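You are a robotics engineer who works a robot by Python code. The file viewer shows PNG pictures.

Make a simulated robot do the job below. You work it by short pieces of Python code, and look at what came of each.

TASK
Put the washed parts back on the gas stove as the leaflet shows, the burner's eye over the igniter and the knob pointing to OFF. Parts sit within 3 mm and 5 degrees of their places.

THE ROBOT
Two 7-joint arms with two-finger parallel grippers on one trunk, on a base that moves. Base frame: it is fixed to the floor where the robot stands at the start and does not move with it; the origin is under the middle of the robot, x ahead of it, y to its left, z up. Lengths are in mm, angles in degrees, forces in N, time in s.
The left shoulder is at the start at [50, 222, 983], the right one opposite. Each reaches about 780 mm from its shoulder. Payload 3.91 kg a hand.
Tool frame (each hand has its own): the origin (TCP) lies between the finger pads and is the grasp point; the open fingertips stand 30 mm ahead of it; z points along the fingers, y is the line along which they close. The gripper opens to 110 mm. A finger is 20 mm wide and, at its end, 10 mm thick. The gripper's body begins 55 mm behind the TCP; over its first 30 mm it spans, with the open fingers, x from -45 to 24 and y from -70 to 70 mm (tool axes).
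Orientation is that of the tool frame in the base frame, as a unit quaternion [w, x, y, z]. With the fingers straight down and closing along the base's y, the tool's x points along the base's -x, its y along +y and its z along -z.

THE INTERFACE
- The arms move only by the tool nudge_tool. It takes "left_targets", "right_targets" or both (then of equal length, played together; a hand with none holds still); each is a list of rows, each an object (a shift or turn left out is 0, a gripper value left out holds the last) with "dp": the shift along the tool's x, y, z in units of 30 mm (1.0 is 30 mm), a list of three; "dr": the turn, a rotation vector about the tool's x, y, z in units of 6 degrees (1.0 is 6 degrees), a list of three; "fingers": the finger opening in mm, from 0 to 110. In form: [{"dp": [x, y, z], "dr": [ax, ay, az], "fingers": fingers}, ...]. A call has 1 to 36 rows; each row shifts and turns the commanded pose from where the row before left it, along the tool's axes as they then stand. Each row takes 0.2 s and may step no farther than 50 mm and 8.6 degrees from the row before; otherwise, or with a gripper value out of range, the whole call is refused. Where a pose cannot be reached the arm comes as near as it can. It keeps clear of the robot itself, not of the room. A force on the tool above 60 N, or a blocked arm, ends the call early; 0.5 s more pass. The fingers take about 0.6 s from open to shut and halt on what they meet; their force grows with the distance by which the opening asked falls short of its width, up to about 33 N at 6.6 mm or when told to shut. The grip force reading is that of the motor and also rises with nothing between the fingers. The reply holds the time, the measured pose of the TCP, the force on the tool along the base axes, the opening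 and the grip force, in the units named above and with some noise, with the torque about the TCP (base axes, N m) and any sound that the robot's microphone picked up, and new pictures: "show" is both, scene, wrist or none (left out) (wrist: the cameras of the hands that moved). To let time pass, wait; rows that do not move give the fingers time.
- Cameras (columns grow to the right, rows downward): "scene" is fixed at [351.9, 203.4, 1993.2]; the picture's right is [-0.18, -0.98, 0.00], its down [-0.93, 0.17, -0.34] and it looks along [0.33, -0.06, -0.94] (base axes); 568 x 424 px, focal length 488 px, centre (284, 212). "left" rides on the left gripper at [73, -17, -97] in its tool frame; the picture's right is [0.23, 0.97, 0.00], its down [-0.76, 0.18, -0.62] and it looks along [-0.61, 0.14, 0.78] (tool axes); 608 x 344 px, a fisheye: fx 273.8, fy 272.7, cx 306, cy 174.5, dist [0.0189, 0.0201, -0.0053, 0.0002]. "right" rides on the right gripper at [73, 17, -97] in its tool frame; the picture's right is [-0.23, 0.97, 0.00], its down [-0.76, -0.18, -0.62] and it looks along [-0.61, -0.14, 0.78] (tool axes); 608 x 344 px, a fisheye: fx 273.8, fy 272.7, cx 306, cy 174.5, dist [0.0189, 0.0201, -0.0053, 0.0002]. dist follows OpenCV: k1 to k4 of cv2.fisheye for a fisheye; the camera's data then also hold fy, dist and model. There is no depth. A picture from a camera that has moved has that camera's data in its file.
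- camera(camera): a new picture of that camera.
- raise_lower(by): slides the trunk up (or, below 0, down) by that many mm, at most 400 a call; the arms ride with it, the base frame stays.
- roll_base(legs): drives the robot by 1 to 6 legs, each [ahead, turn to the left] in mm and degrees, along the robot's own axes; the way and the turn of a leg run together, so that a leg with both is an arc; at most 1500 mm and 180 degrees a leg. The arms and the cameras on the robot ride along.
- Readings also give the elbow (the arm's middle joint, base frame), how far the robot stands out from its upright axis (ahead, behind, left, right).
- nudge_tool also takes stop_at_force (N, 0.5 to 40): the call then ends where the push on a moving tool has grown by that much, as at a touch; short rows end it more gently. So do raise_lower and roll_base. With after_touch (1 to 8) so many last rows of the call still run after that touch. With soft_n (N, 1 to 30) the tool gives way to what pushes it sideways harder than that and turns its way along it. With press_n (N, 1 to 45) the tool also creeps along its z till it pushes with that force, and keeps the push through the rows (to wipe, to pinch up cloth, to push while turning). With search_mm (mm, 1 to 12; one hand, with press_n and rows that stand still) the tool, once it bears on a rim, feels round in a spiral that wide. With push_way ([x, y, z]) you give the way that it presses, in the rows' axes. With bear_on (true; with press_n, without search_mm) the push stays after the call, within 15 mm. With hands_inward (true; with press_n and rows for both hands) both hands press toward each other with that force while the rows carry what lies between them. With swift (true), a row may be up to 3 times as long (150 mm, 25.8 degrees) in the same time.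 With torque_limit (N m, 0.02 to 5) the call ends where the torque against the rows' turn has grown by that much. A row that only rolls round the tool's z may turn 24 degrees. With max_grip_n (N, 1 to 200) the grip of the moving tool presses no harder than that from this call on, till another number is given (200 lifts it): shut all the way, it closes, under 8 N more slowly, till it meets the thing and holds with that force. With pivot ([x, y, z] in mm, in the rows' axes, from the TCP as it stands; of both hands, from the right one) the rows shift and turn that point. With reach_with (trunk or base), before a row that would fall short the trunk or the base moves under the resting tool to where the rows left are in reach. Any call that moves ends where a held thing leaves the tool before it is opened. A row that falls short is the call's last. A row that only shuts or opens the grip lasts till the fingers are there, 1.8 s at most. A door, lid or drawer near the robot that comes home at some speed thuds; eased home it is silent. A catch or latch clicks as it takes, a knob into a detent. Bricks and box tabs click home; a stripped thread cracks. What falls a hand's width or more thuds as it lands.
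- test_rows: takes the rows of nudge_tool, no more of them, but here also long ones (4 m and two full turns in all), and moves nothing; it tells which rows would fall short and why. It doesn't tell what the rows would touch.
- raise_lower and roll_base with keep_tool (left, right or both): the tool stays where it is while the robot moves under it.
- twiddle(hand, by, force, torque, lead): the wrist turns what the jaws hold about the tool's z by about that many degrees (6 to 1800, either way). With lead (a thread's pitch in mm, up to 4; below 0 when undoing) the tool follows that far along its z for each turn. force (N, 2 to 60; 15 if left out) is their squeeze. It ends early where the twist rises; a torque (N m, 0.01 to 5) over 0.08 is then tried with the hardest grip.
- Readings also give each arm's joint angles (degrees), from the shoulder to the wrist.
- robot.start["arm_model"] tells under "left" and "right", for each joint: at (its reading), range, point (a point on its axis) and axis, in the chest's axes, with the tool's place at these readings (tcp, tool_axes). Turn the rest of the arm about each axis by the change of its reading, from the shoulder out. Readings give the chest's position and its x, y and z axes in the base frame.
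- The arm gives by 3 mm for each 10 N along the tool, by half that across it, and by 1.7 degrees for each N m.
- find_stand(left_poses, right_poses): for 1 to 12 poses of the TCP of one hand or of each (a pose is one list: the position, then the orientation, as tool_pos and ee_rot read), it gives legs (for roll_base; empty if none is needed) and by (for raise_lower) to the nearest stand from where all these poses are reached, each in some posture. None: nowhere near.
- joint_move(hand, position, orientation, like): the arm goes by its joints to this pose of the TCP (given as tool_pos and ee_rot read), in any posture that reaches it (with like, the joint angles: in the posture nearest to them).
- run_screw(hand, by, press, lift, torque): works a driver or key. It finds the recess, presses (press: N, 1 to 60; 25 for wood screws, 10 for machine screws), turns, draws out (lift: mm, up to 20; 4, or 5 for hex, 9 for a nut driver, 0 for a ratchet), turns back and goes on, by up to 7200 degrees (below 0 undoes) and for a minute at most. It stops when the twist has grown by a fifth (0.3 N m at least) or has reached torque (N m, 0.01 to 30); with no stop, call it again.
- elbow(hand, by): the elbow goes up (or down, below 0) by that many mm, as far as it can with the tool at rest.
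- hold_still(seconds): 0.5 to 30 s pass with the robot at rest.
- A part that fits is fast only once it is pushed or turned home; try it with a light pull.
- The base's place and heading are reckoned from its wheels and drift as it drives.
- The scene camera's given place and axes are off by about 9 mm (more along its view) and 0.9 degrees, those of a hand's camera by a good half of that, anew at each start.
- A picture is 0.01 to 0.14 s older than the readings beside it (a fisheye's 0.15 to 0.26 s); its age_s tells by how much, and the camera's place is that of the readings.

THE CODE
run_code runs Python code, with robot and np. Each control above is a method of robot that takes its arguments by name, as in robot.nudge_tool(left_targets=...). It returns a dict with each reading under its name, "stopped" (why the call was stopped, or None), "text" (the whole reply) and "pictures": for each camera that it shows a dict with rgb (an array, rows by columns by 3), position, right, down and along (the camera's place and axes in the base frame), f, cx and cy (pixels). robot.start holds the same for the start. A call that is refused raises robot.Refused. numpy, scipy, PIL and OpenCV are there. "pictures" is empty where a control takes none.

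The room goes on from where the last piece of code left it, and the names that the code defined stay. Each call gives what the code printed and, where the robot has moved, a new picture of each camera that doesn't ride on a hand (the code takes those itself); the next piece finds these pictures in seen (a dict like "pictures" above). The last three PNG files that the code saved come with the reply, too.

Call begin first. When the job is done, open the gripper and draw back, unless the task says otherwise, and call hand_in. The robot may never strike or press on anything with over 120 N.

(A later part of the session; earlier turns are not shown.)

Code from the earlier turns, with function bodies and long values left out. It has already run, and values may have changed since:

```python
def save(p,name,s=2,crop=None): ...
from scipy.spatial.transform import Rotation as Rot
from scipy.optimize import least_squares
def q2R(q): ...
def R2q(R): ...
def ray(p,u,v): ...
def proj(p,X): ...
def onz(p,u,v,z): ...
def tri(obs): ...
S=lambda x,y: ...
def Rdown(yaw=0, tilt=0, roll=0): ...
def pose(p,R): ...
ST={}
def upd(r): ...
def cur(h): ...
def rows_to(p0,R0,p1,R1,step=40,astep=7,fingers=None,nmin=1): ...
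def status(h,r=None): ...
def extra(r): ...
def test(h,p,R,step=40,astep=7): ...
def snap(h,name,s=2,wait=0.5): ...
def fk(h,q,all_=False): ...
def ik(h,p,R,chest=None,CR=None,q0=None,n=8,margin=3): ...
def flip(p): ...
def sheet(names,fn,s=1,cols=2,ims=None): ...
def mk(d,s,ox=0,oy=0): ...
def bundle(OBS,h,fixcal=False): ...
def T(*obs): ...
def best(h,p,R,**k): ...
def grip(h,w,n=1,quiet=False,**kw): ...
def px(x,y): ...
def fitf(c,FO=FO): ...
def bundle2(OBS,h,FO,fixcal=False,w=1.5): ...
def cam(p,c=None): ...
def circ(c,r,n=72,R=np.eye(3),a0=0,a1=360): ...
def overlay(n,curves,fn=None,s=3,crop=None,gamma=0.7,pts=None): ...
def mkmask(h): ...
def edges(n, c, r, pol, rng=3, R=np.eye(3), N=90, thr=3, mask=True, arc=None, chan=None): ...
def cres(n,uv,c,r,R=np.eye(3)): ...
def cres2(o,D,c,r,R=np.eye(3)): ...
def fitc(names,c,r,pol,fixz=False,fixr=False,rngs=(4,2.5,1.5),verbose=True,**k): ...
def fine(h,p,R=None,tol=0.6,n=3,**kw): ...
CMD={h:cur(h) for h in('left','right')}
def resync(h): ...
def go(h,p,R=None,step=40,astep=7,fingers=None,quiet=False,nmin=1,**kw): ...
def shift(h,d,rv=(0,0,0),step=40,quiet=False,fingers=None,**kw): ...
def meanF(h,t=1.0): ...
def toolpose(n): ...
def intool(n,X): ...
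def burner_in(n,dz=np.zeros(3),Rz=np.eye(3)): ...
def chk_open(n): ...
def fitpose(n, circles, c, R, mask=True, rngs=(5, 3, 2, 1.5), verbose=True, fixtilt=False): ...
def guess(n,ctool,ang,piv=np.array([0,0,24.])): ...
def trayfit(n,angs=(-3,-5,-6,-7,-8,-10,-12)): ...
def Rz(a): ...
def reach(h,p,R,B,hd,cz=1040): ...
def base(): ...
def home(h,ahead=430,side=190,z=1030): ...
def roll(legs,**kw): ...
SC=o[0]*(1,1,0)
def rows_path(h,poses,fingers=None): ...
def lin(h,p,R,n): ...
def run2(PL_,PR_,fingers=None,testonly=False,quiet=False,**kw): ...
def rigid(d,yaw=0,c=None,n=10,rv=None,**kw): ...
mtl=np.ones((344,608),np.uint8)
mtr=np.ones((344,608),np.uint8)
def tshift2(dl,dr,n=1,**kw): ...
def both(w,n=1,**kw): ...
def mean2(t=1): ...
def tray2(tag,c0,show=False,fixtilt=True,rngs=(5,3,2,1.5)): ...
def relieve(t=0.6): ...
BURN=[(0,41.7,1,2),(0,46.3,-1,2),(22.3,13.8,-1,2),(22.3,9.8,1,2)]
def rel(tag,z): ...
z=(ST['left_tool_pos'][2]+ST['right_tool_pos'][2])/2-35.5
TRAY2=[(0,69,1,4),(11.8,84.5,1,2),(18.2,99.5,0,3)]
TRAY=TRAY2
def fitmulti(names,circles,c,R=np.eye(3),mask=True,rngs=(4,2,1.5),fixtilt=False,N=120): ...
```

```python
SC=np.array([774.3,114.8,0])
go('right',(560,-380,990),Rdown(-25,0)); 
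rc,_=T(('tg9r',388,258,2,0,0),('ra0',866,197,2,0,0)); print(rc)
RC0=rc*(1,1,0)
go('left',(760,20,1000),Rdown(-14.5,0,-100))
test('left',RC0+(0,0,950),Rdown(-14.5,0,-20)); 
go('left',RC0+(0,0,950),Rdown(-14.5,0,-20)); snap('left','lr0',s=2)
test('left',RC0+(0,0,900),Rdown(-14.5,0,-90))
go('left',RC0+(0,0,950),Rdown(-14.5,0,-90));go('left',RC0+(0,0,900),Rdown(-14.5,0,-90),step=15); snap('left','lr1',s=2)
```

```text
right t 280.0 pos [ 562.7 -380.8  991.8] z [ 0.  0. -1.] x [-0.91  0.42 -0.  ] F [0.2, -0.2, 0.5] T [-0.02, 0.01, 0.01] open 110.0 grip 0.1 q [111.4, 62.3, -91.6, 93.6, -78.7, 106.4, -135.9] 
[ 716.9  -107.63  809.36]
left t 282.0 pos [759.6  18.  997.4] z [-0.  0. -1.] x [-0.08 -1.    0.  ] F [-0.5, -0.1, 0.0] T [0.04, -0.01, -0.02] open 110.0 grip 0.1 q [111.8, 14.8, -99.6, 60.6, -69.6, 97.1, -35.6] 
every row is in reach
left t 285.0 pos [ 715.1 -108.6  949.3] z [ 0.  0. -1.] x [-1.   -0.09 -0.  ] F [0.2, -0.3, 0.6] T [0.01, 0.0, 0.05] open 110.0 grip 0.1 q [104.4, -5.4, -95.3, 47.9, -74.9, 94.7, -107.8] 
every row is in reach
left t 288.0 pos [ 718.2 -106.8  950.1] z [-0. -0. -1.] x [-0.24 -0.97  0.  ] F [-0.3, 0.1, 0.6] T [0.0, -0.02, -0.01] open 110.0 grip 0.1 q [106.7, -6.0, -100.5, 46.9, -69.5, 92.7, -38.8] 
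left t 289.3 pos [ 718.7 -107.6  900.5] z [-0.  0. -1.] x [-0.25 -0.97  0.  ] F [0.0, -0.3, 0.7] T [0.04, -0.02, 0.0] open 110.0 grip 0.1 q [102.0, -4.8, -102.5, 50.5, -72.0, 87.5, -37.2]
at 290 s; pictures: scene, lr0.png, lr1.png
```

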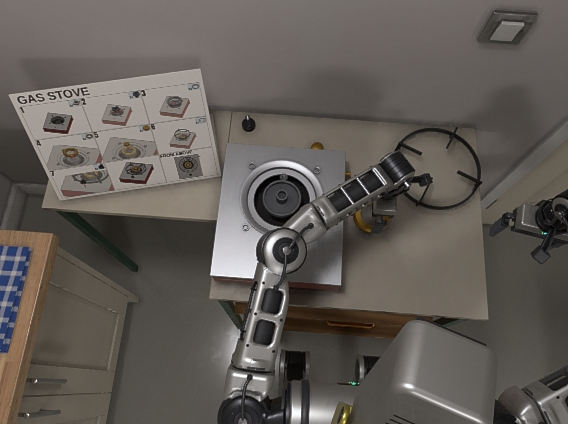

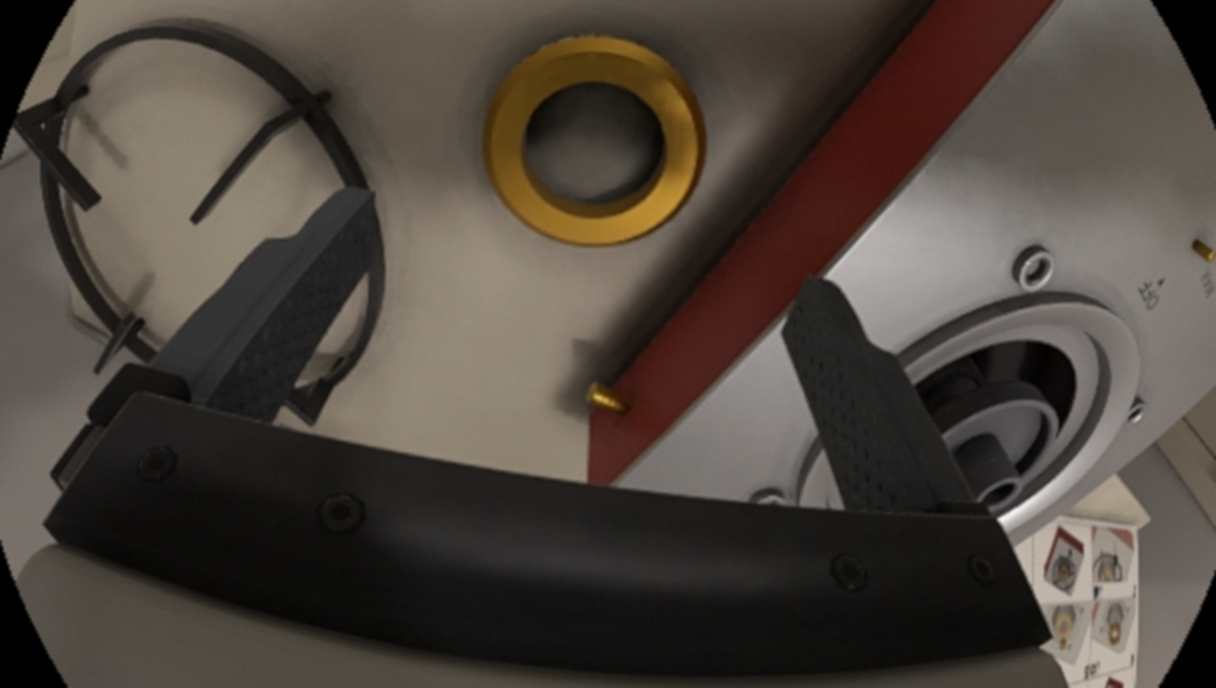

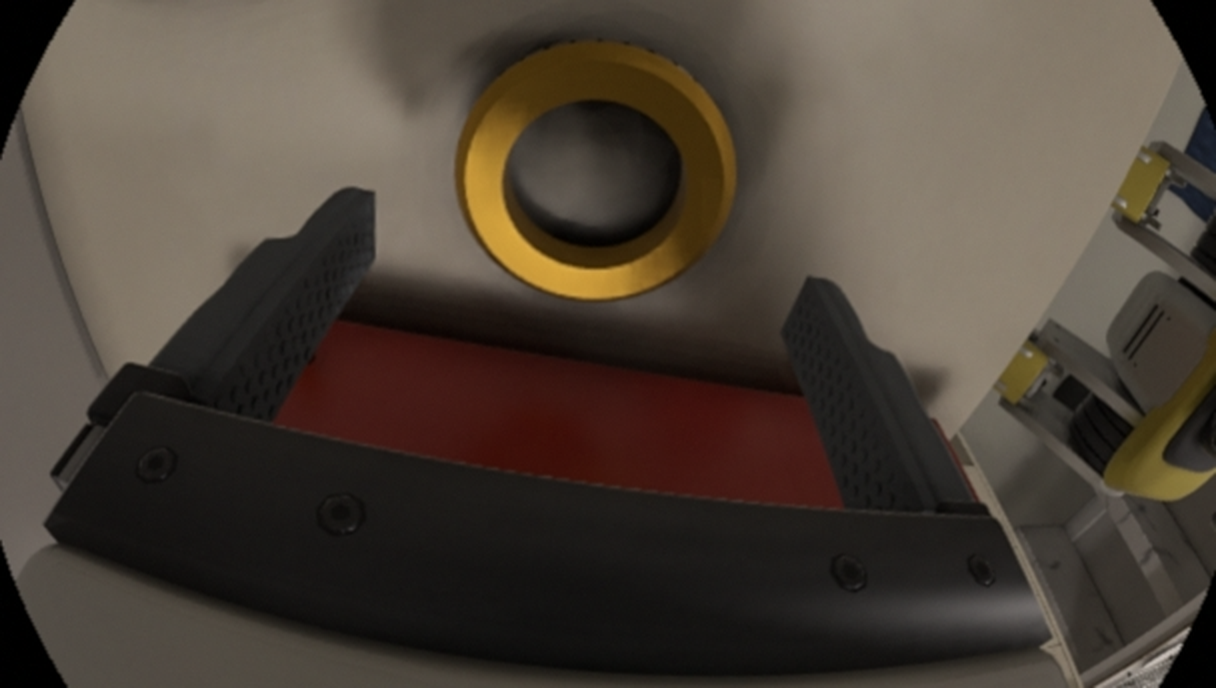

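```python
YB=(1,0,-1)
B=['lr0','lr1']
r_in=fitc(B,[717,-108,828],28,0,rngs=(6,3,2,1.5),thr=1.5,chan=(1,0,0))
r_out=fitc(B,[717,-108,822],46,-1,rngs=(8,4,2,1.5),chan=YB)
cs=[circ(*r_in),circ(*r_out)]
a=overlay('lr0',cs,s=5,crop=(220,0,380,160));b=overlay('lr1',cs,s=5,crop=(220,0,380,160)); save(np.hstack([a,b]),'a.png',1)
c=r_out[0]*(1,1,0)
cs=[circ(c+(0,0,828),41,90),circ(c+(0,0,822),46,90),circ(c+(0,0,809),46,90),circ(c+(0,0,801),40,90)]
a=overlay('tg2r',cs,s=9,crop=(530,125,608,225));b=overlay('rt9',cs,s=9,crop=(530,125,608,225));d=overlay('lt0',cs,s=9,crop=(370,180,448,280)); save(np.hstack([a,b,d]),'b.png',1)
save(overlay('rt3',[],s=6,crop=(430,0,608,120)),'c.png',1)
```

```text
circle [ 718.33 -109.28  826.18] r 29.62 n [89, 86] med 0.49
circle [ 717.41 -109.77  820.01] r 46.25 n [79, 75] med 0.5
at 290 s; pictures: a.png, c.png
```

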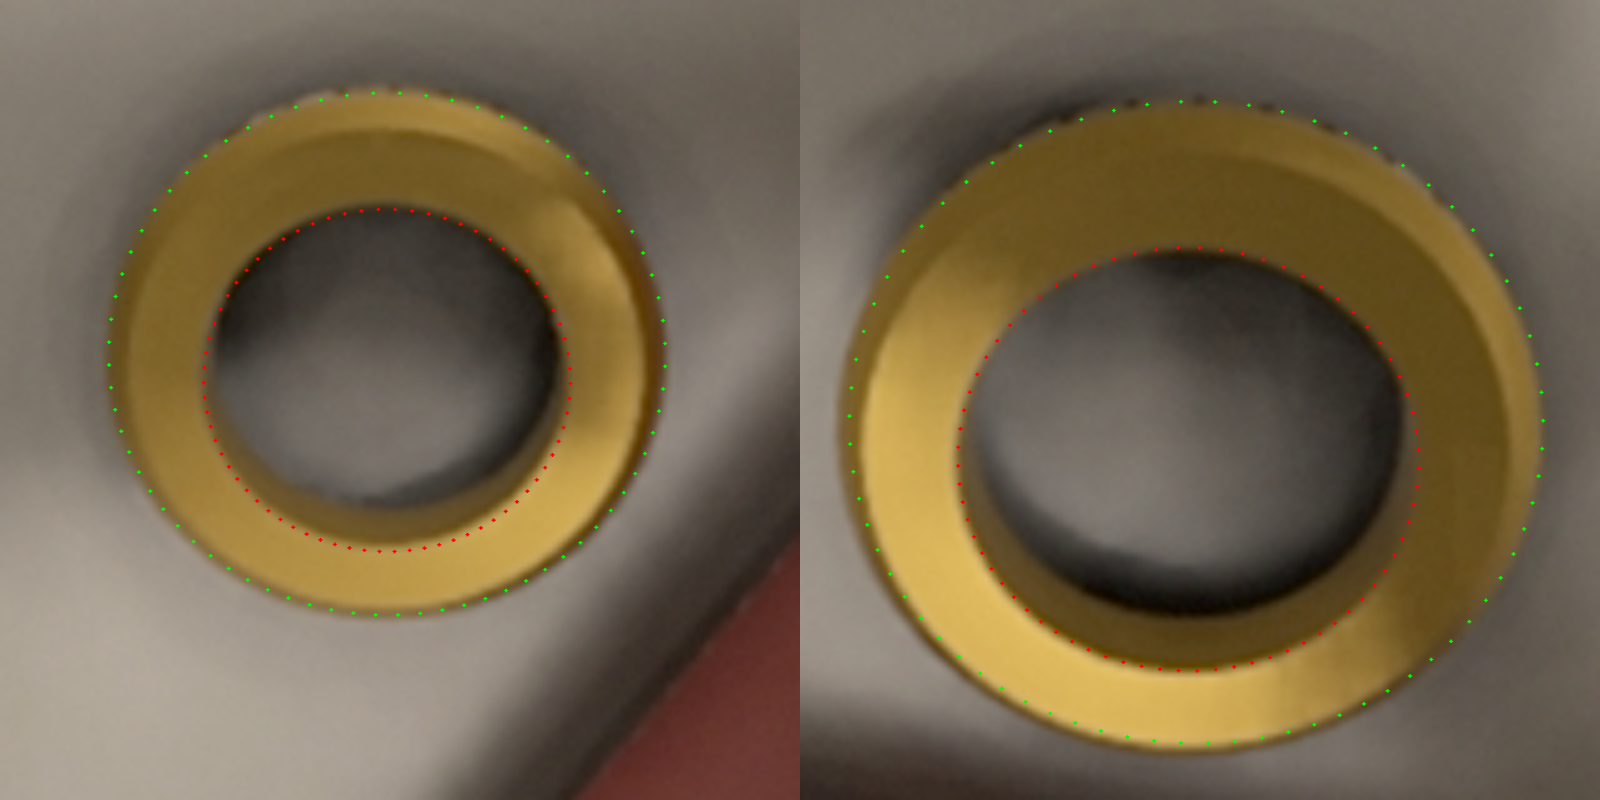

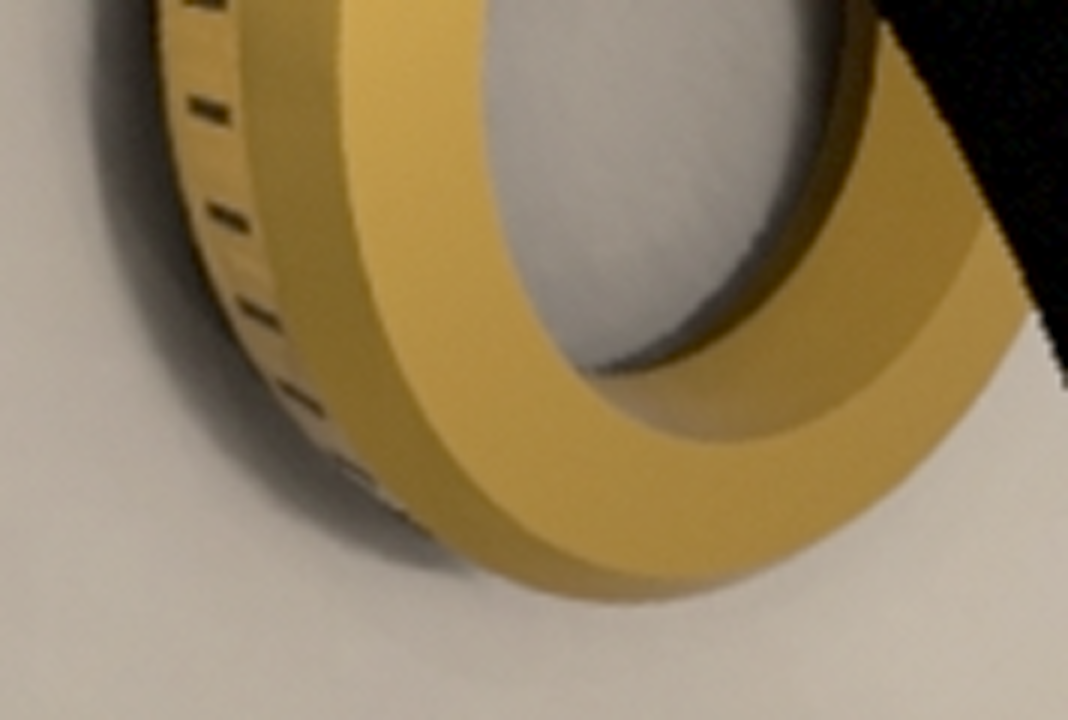

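```python
RING=[(0,29.4,0,1.5),(0,41.3,0,1.0)]
Rr_=Rdown(-14.5,0,-90); RC0=np.array([717.9,-109.4,0])
go('left',RC0+(0,0,865),Rr_,step=10,stop_at_force=4,quiet=True); snap('left','lr2',s=0)
c,_=fitpose('lr2',RING,RC0+(0,0,826.5),np.eye(3),fixtilt=True,rngs=(4,2,1.5)); t=intool('lr2',c)
overlay('lr2',[circ(c,29.4),circ(c,41.3),circ(c-(0,0,6),47),circ(c-(0,0,18),47)],'a.png',s=4,crop=(180,0,430,200))
shift('left',CMD['left'][1]@np.array([t[0],t[1],t[2]-12.8]),step=6,stop_at_force=4); snap('left','lr3',s=0)
c,_=fitpose('lr3',RING,c,np.eye(3),fixtilt=True,rngs=(4,2,1.5))
overlay('lr3',[circ(c,29.4),circ(c,41.3),circ(c-(0,0,6),47),circ(c-(0,0,18),47)],'b.png',s=4,crop=(160,0,450,230));
```

```text
lr2 c [ 719.23 -109.69  826.44] axis [0.0, 0.0, 1.0] tilt 0.0 | tool c [-0.23 -2.28 40.03] axis [0.0, 0.002, -1.0] n [108, 104] med 0.19
left t 293.6 pos [ 719.2 -109.3  838.4] z [-0.  0. -1.] x [-0.25 -0.97  0.  ] F [-0.7, -0.6, 0.7] T [0.03, 0.02, -0.04] open 110.0 grip 0.1 q [96.0, -5.1, -105.2, 50.8, -75.2, 81.8, -36.8] 
lr3 c [ 719.31 -110.15  826.  ] axis [0.0, 0.0, 1.0] tilt 0.0 | tool c [ 1.68  0.55 13.  ] axis [0.001, 0.002, -1.0] n [108, 114] med 0.2
at 294 s; pictures: scene, a.png, b.png
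```

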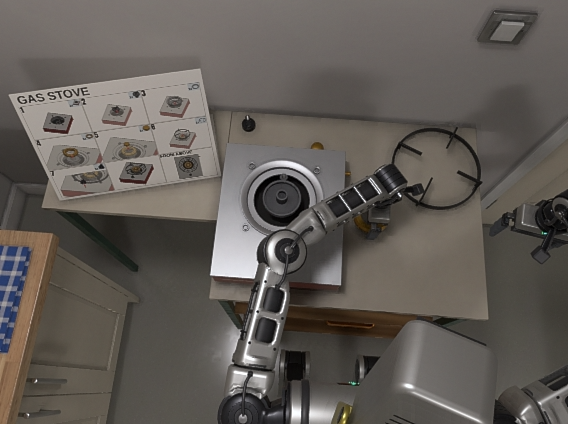

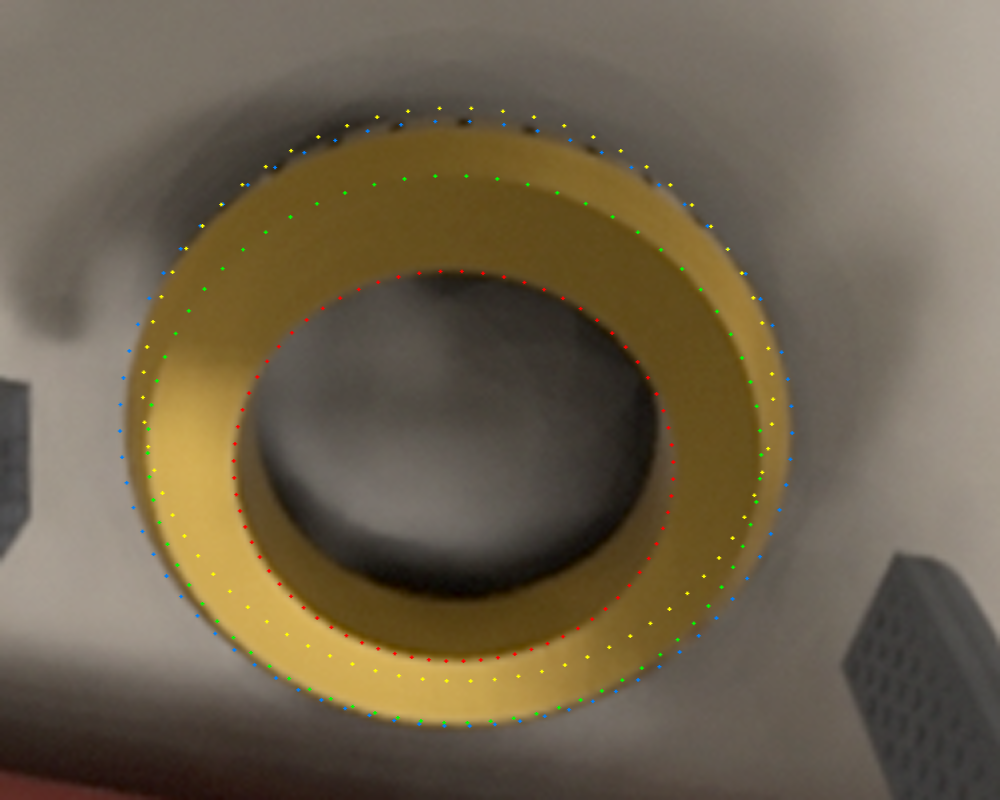

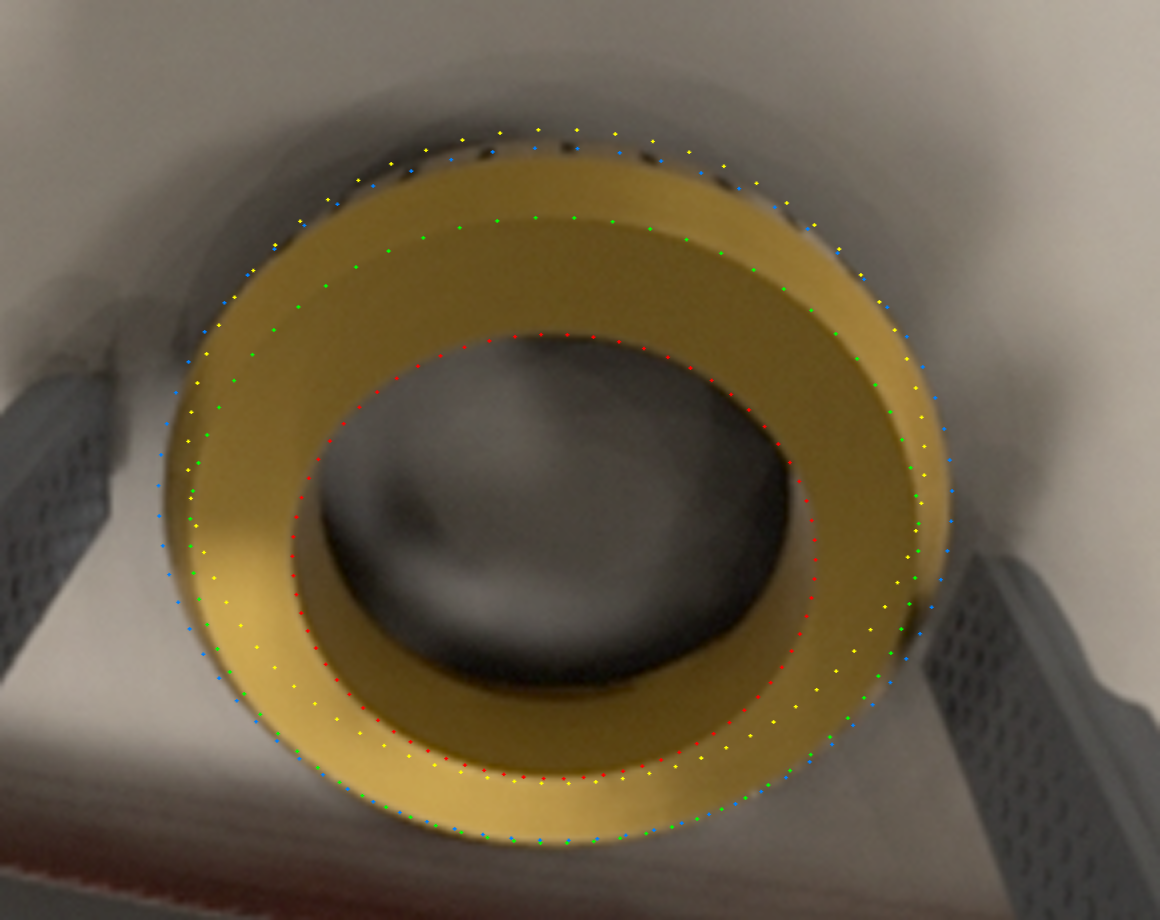

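```python
shift('left',CMD['left'][1]@np.array([1.5,0.5,0.5]),quiet=True)
grip('left',97,quiet=True); grip('left',0,2,max_grip_n=30)
shift('left',(0,0,20),step=7); print(meanF('left'),ST['left_ft_torque']); snap('left','lr4',s=0)
c,R=fitpose('lr4',RING,c+(0,0,20),np.eye(3),rngs=(4,2,1.5))
go('left',CMD['left'][0]*(1,1,0)+(0,0,975),step=25)
Rp=Rdown(-14.5,0,-10)
go('left',SC+(0,0,975),Rp,step=20,astep=6)
go('left',SC+(0,0,945),Rp,step=8,stop_at_force=4); snap('left','lr5',s=2)
t,Rt=toolpose('lr5')
c,R=fitpose('lr5',RING,t+Rt@np.array([0,0,12.5]),np.eye(3),rngs=(4,2,1.5))
```

```text
left t 296.2 pos [ 718.1 -110.1  838.4] z [ 0.  0. -1.] x [-0.25 -0.97 -0.  ] F [0.1, -1.0, 0.3] T [-0.02, 0.12, -0.01] open 93.4 grip 33.1 q [96.0, -5.3, -105.2, 50.7, -75.2, 81.7, -36.7] 
left t 297.2 pos [ 719.5 -111.   857.8] z [ 0.  0. -1.] x [-0.25 -0.97 -0.  ] F [-0.2, 0.2, -2.0] T [0.0, 0.0, -0.02] open 93.4 grip 33.1 q [97.8, -5.4, -104.1, 50.4, -74.4, 83.7, -36.8] 
[ 0.04  0.04 -2.49] [-0.03, -0.01, -0.01]
lr4 c [ 720.87 -111.08  846.73] axis [-0.002, -0.002, 1.0] tilt 0.15 | tool c [-0.39 -0.88 12.55] axis [0.003, 0.0, -1.0] n [111, 115] med 0.2
left t 300.1 pos [ 717.7 -112.2  974.2] z [ 0.  0. -1.] x [-0.25 -0.97 -0.  ] F [0.1, -0.2, -1.6] T [-0.01, -0.01, -0.01] open 93.4 grip 33.1 q [108.0, -8.1, -98.3, 42.5, -70.0, 95.9, -40.5] 
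left t 303.4 pos [775.  114.6 972.6] z [ 0. -0. -1.] x [-1.    0.08 -0.  ] F [-0.2, 0.0, -1.9] T [-0.01, 0.02, 0.02] open 93.4 grip 33.0 q [107.3, 31.6, -94.9, 72.9, -77.2, 98.2, -129.5] 
left t 304.9 pos [774.7 117.4 944.7] z [ 0. -0. -1.] x [-1.    0.08 -0.  ] F [-0.1, 0.1, -1.5] T [0.04, -0.01, 0.02] open 93.4 grip 33.2 q [104.7, 33.1, -95.6, 75.9, -78.8, 95.3, -128.3] 
lr5 c [775.14 115.89 932.86] axis [0.004, 0.001, 1.0] tilt 0.24 | tool c [-0.43 -0.89 12.58] axis [-0.005, 0.0, -1.0] n [120, 98] med 0.18
at 305 s; pictures: scene, lr5.png
```

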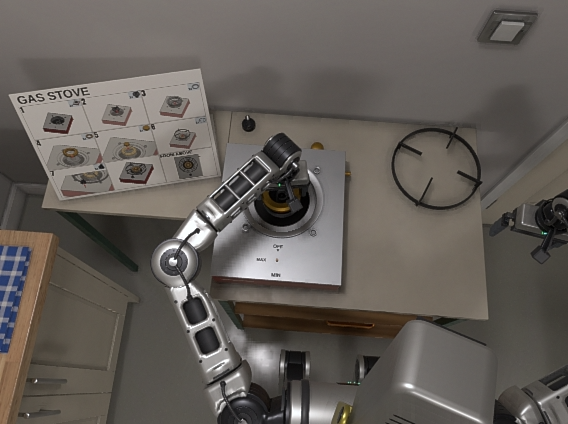

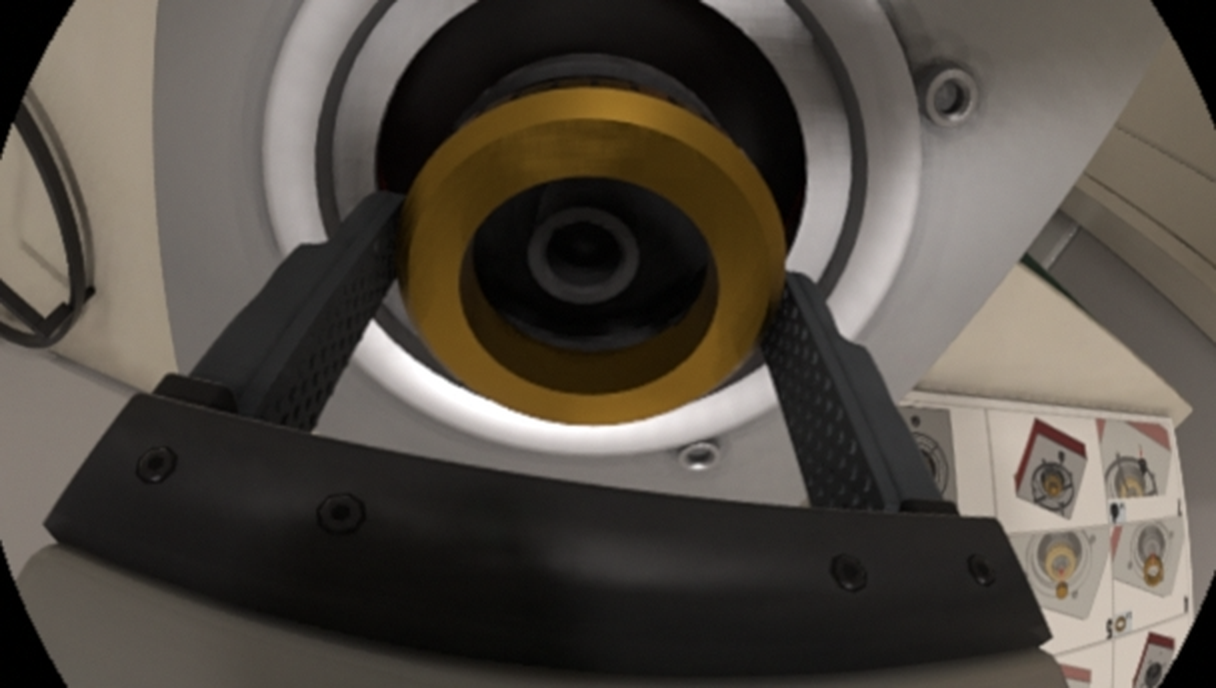

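```python
def ringrel(n):
    t,Rt=toolpose(n)
    c,R=fitpose(n,RING,t+Rt@np.array([-.4,-.9,12.5]),np.eye(3),rngs=(2,1.5),fixtilt=True,verbose=False)
    b,rb=fitc([n],SC+(0,0,913.2),13.8,-1,thr=1,fixz=True,mask=None,rngs=(4,2,1.5))
    b2,rb2=fitc([n],SC+(0,0,913.2),9.8,1,thr=1,fixz=True,mask=None,rngs=(4,2,1.5))
    tr,_=fitc([n],SC+(0,0,876.5),69,1,thr=8,fixz=True,arc=(75,260),rngs=(4,2,1.5))
    print('ring',c,'tube-ring',(b-c)[:2],(b2-c)[:2],'tray-ring',(tr-c)[:2]); return ((b+b2)/2-c)*(1,1,0)
d=ringrel('lr5')
shift('left',d+(0,0,-11),step=4,stop_at_force=4); snap('left','lr6',s=2); d=ringrel('lr6')
```

```text
circle [775.48 114.03 913.2 ] r 14.07 n [90] med 0.11
circle [774.69 113.98 913.2 ] r 9.52 n [84] med 0.17
circle [775.61 114.52 876.5 ] r 69.48 n [60] med 0.1
ring [775.19 115.9  932.72] tube-ring [ 0.29 -1.87] [-0.51 -1.92] tray-ring [ 0.42 -1.38]
left t 306.4 pos [774.8 114.2 933.4] z [ 0.  0. -1.] x [-1.    0.08  0.  ] F [-0.3, -0.2, -1.5] T [0.01, 0.01, 0.01] open 93.4 grip 32.7 q [103.6, 32.8, -95.9, 76.0, -79.4, 94.2, -128.0] 
circle [774.76 114.42 913.2 ] r 14.21 n [90] med 0.2
circle [773.98 114.39 913.2 ] r 9.55 n [90] med 0.2
circle [775.05 114.9  876.5 ] r 69.37 n [59] med 0.11
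ring [775.58 113.61 921.75] tube-ring [-0.82  0.81] [-1.6   0.79] tray-ring [-0.52  1.29]
at 307 s; pictures: scene, lr6.png
```

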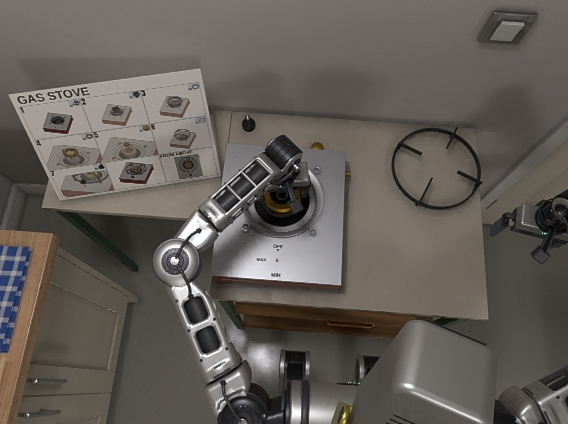

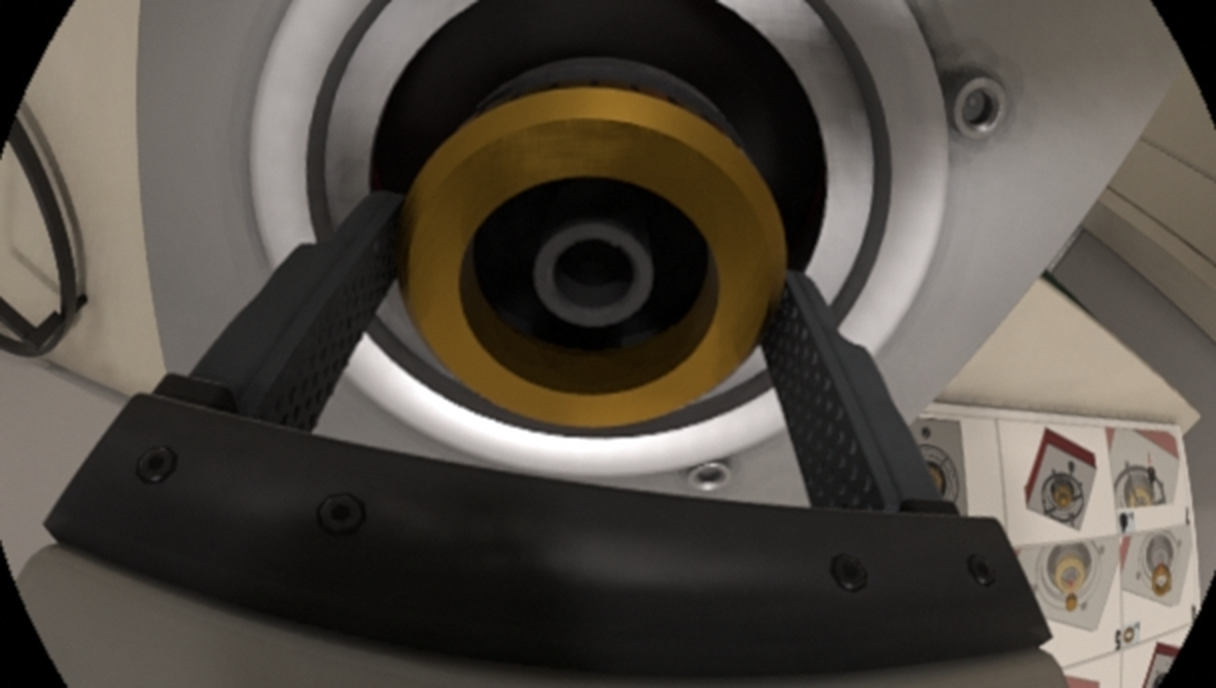

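```python
def creep(h,dz,n,lim,base=0):
    for i in range(n):
        shift(h,(0,0,-dz),quiet=True); f=meanF(h,0.5); print('  cmd',CMD[h][0].round(1),'z',ST[h+'_tool_pos'][2],'F',f,'T',ST[h+'_ft_torque'])
        if f[2]>lim: return True
    return False
shift('left',(-0.7,0.7,-3),quiet=True)
creep('left',1.5,10,2)
snap('left','lr7',s=2); d=ringrel('lr7')
```

```text
cmd [773.5 113.6 929.5] z 929.7 F [-0.37  0.09 -1.34] T [0.02, -0.03, 0.04]
  cmd [773.5 113.6 928. ] z 927.9 F [-0.56  0.27 -2.01] T [-0.01, 0.04, 0.01]
  cmd [773.5 113.6 926.5] z 927.7 F [-0.52  0.67 -2.22] T [0.02, 0.01, 0.06]
  cmd [773.5 113.6 925. ] z 925.5 F [-0.68  0.05 -1.44] T [0.03, 0.05, -0.04]
  cmd [773.5 113.6 923.5] z 925.1 F [-0.89  0.59 -1.67] T [-0.01, 0.02, -0.02]
  cmd [773.5 113.6 922. ] z 924.1 F [0.34 1.66 1.22] T [0.15, 0.03, 0.0]
  cmd [773.5 113.6 920.5] z 924.1 F [-1.66  1.31  3.68] T [0.16, 0.14, 0.03]
circle [775.58 114.33 913.2 ] r 14.26 n [89] med 0.19
circle [774.97 114.26 913.2 ] r 9.51 n [89] med 0.17
circle [775.33 115.48 876.5 ] r 69.72 n [58] med 0.14
ring [774.18 113.7  912.11] tube-ring [1.4  0.63] [0.78 0.57] tray-ring [1.15 1.78]
at 314 s; pictures: scene, lr7.png
```

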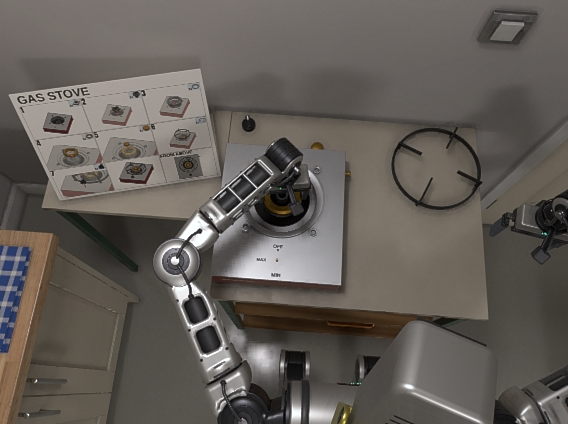

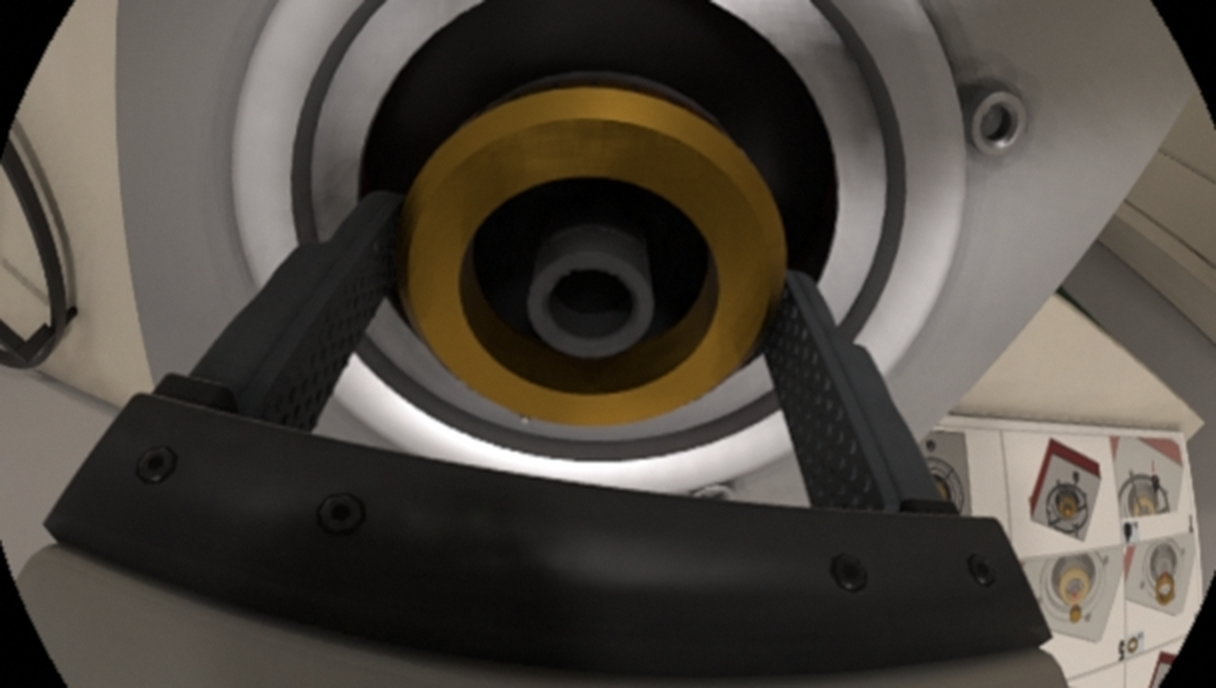

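```python
shift('left',(0.4,0.4,2.2),quiet=True); grip('left',100,quiet=True); grip('left',110,quiet=True)
shift('left',(0,0,55),step=14); snap('left','lv2',s=0)
go('left',SC+(0,0,985),Rdown(-14,0,-130)); snap('left','lv3',s=0)
c,R=fitmulti(['lv2','lv3'],RING,SC+(0,0,912)); 
fitc(['lv2','lv3'],SC+(0,0,913.2),13.8,-1,thr=1); fitmulti(['lv2','lv3'],TRAY[:2],SC+(0,0,876));
sheet(['lv2','lv3'],'a.png',1.5)
go('left',SC+(-20,20,1000),Rdown(-14,0,-20))
Rv=Rdown(-25,45,-10); pv=SC+Rz(-25)@np.array([-70,0,975]); test('left',pv,Rv)
```

```text
left t 317.3 pos [774.4 113.6 980.1] z [ 0.  0. -1.] x [-1.    0.08  0.  ] F [0.1, -0.5, -0.9] T [0.02, 0.01, 0.02] open 110.2 grip 0.1 q [108.5, 30.9, -95.5, 72.0, -76.2, 98.8, -129.5] 
left t 321.8 pos [774.  114.9 984.9] z [-0.   -0.01 -1.  ] x [ 0.44 -0.9   0.  ] F [0.9, 0.2, 0.3] T [0.0, 0.02, 0.0] open 110.2 grip 0.1 q [114.4, 30.3, -104.5, 71.8, -69.5, 94.8, -10.4] 
['lv2', 'lv3'] c [775.17 113.59 911.2 ] axis [-0.045, -0.033, 0.998] tilt 3.19 n [112, 74, 110, 81] med 0.52
circle [775.1  114.12 914.85] r 14.0 n [87, 89] med 0.54
['lv2', 'lv3'] c [774.04 115.54 877.16] axis [-0.008, 0.005, 1.0] tilt 0.51 n [95, 83, 98, 88] med 0.29
left t 325.8 pos [ 754.6  135.4 1001.1] z [-0.01 -0.   -1.  ] x [-0.99 -0.1   0.01] F [1.3, -0.8, 0.2] T [-0.01, -0.02, 0.04] open 110.2 grip 0.0 q [110.4, 36.2, -93.5, 78.7, -75.1, 101.6, -117.0] 
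every row is in reach
at 326 s; pictures: scene, a.png
```

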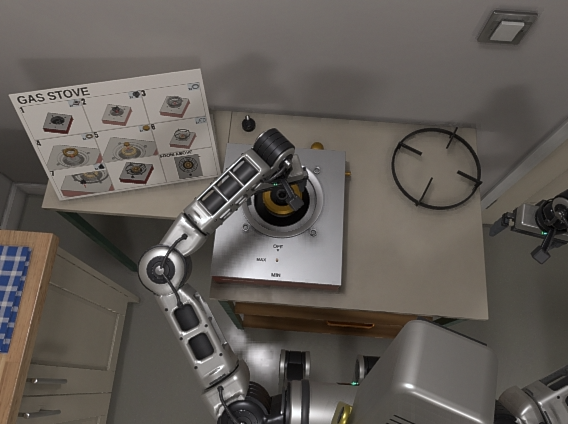

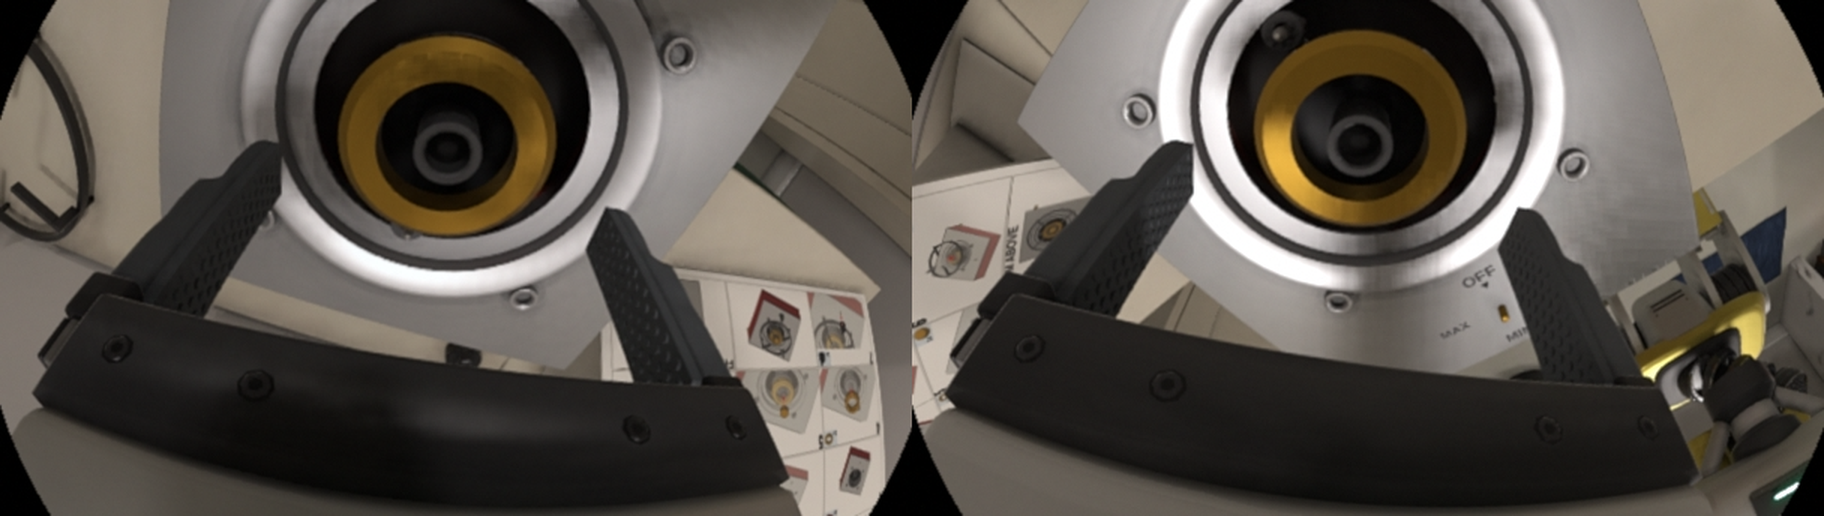

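```python
Rv=Rdown(-25,45,0); pv=SC+Rz(-25)@np.array([-85,0,955]); test('left',pv,Rv)
go('left',pv+(0,0,35),Rv); go('left',pv,Rv,step=12,stop_at_force=4); snap('left','lv4',s=0)
cs=[circ(SC+(0,0,911.5),41.3),circ(SC+(0,0,891),46.5,a0=80,a1=240)]
p=cam('lv4'); u=proj(p,SC+(0,0,900)).astype(int); cr=(max(u[0]-100,0),max(u[1]-75,0),u[0]+100,u[1]+75)
a=overlay('lv4',cs,s=4.5,crop=cr,gamma=0.6)[::-1,::-1];b=overlay('lv4',[],s=4.5,crop=cr,gamma=0.6)[::-1,::-1]; save(np.hstack([a,b]),'a.png',1); save(flip(p),'b.png',2)
```

```text
every row is in reach
left t 327.8 pos [696.2 151.5 991.4] z [ 0.64 -0.3  -0.71] x [-0.64  0.3  -0.71] F [-1.0, -0.2, 0.0] T [-0.03, -0.03, 0.0] open 110.2 grip 0.1 q [111.1, 65.7, -93.1, 131.7, -110.8, 71.1, -120.5] 
left t 329.7 pos [696.3 151.2 953.5] z [ 0.64 -0.3  -0.71] x [-0.64  0.3  -0.71] F [-0.7, 0.1, 0.3] T [0.03, 0.01, 0.01] open 110.2 grip 0.1 q [105.8, 66.6, -95.7, 133.8, -118.5, 68.0, -117.3]
at 330 s; pictures: scene, a.png, b.png
```

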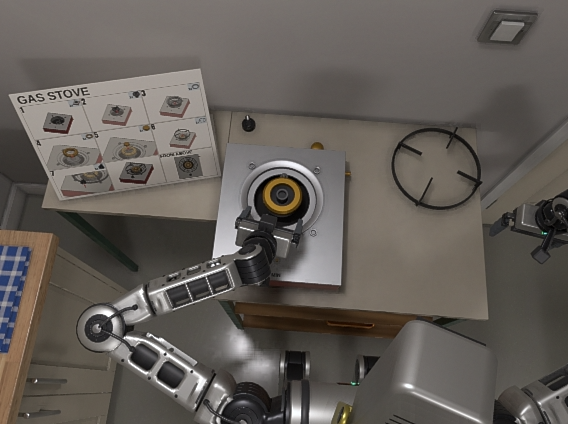

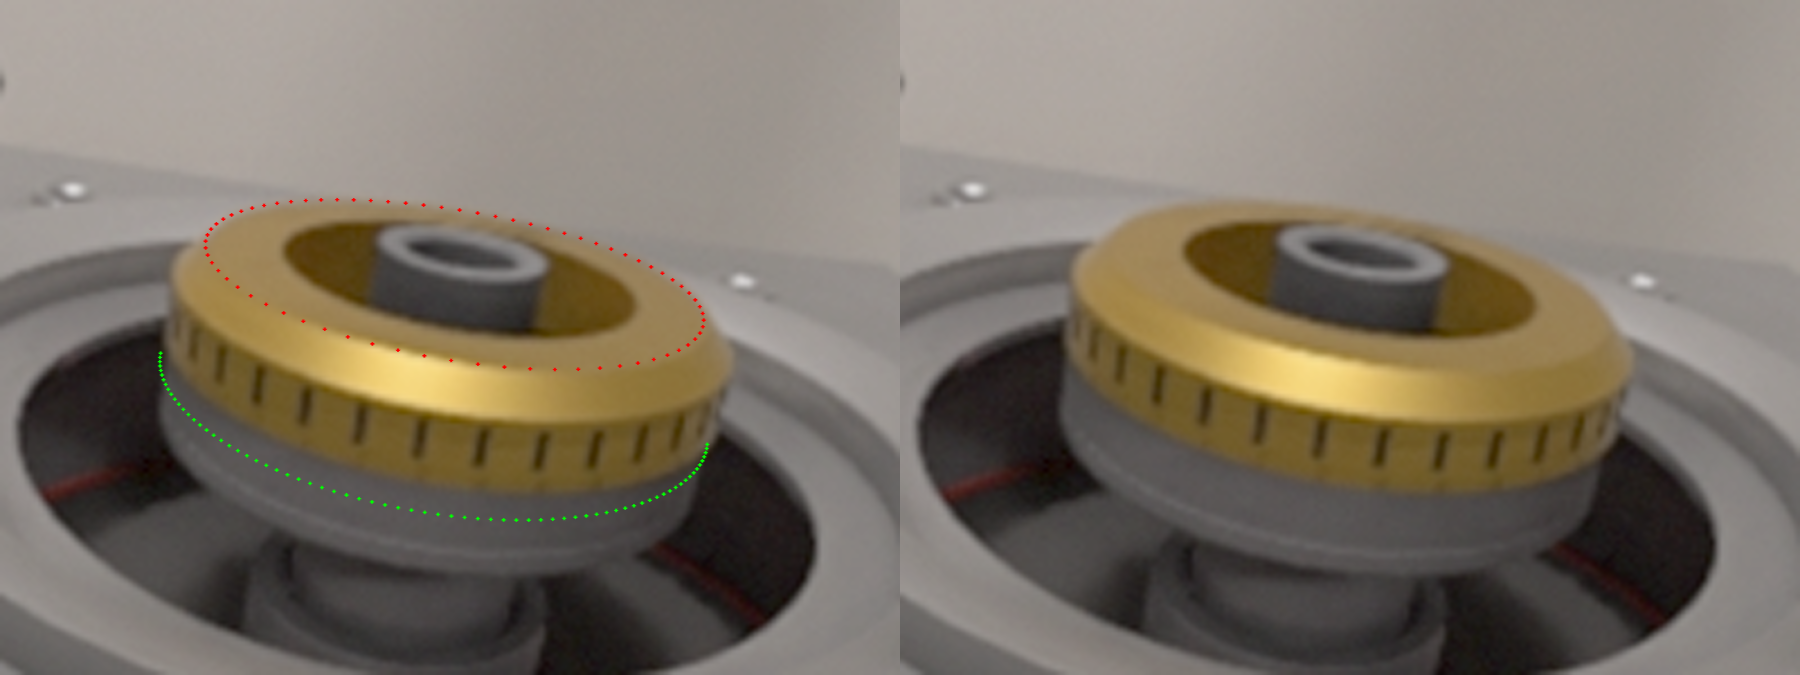

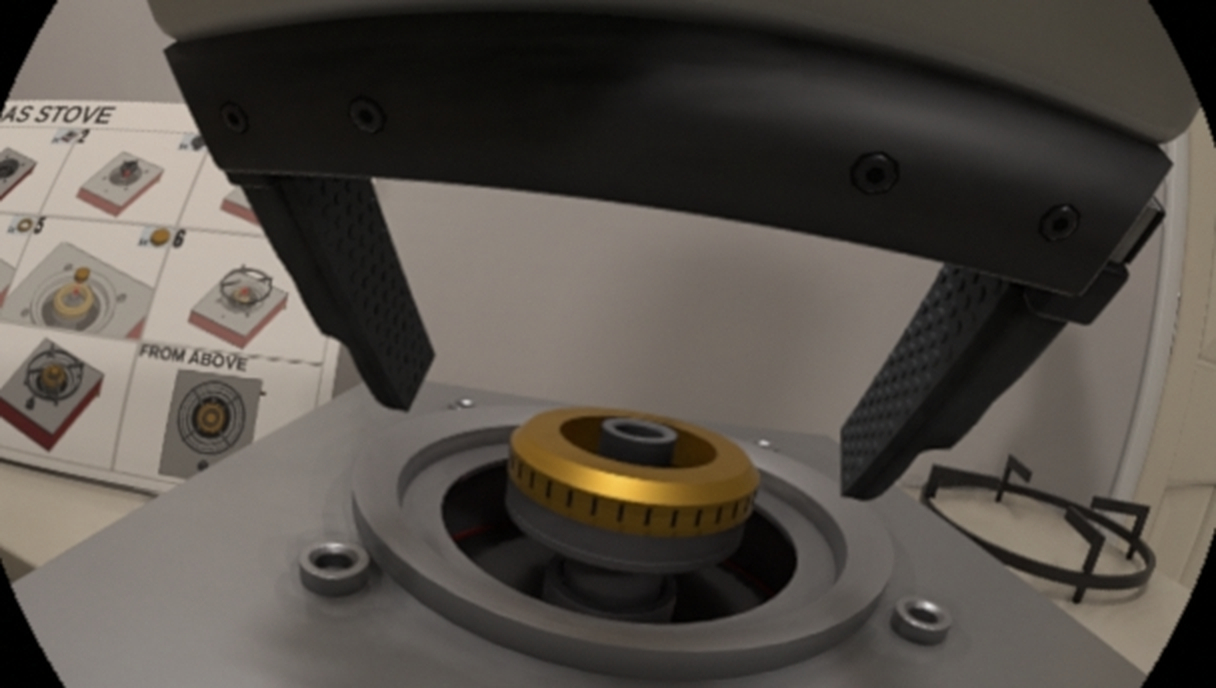

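```python
p=cam('lv4'); im=flip(p)[195:315,240:390].astype(float)
im=np.clip((im-20)/(150-20),0,1)**0.8*255; save(im.astype(np.uint8),'a.png',9)
def zon(n,u,v,c,r):
    o,d=ray(cam(n),u,v); a=d[:2]@d[:2]; b=2*(o[:2]-c[:2])@d[:2]; cc=(o[:2]-c[:2])@(o[:2]-c[:2])-r*r
    t=(-b-np.sqrt(b*b-4*a*cc))/2/a; return (o+t*d)[2]
for y in (500,533,563,572): print(y,zon('lv4',607-(630+.5)/2+.5,343-(y+.5)/2+.5,SC,46.7))
cs=[circ(SC+(0,0,891),46.5),circ(SC+(0,0,884),46.5),circ(SC+(0,0,913.5),13.8,40)]
save(np.hstack([overlay('tg9r',cs,s=6,crop=(365,0,515,150)),overlay('tg9r',[],s=6,crop=(365,0,515,150))]),'b.png',1)
S0=np.array([773.5,113,0])
cs=[circ(SC+(0,0,891),46.5),circ(SC+(0,0,884),46.5),circ(SC+(0,0,913.5),13.8,40)]
save(np.hstack([overlay('lr0',cs,s=9,crop=(450,165,550,265),gamma=.5),overlay('lr0',[],s=9,crop=(450,165,550,265),gamma=.5)]),'c.png',1)
```

```text
500 906.421378655135
533 895.6550631552794
563 885.2804282510865
572 882.0402634574522
at 330 s; pictures: a.png, b.png, c.png
```

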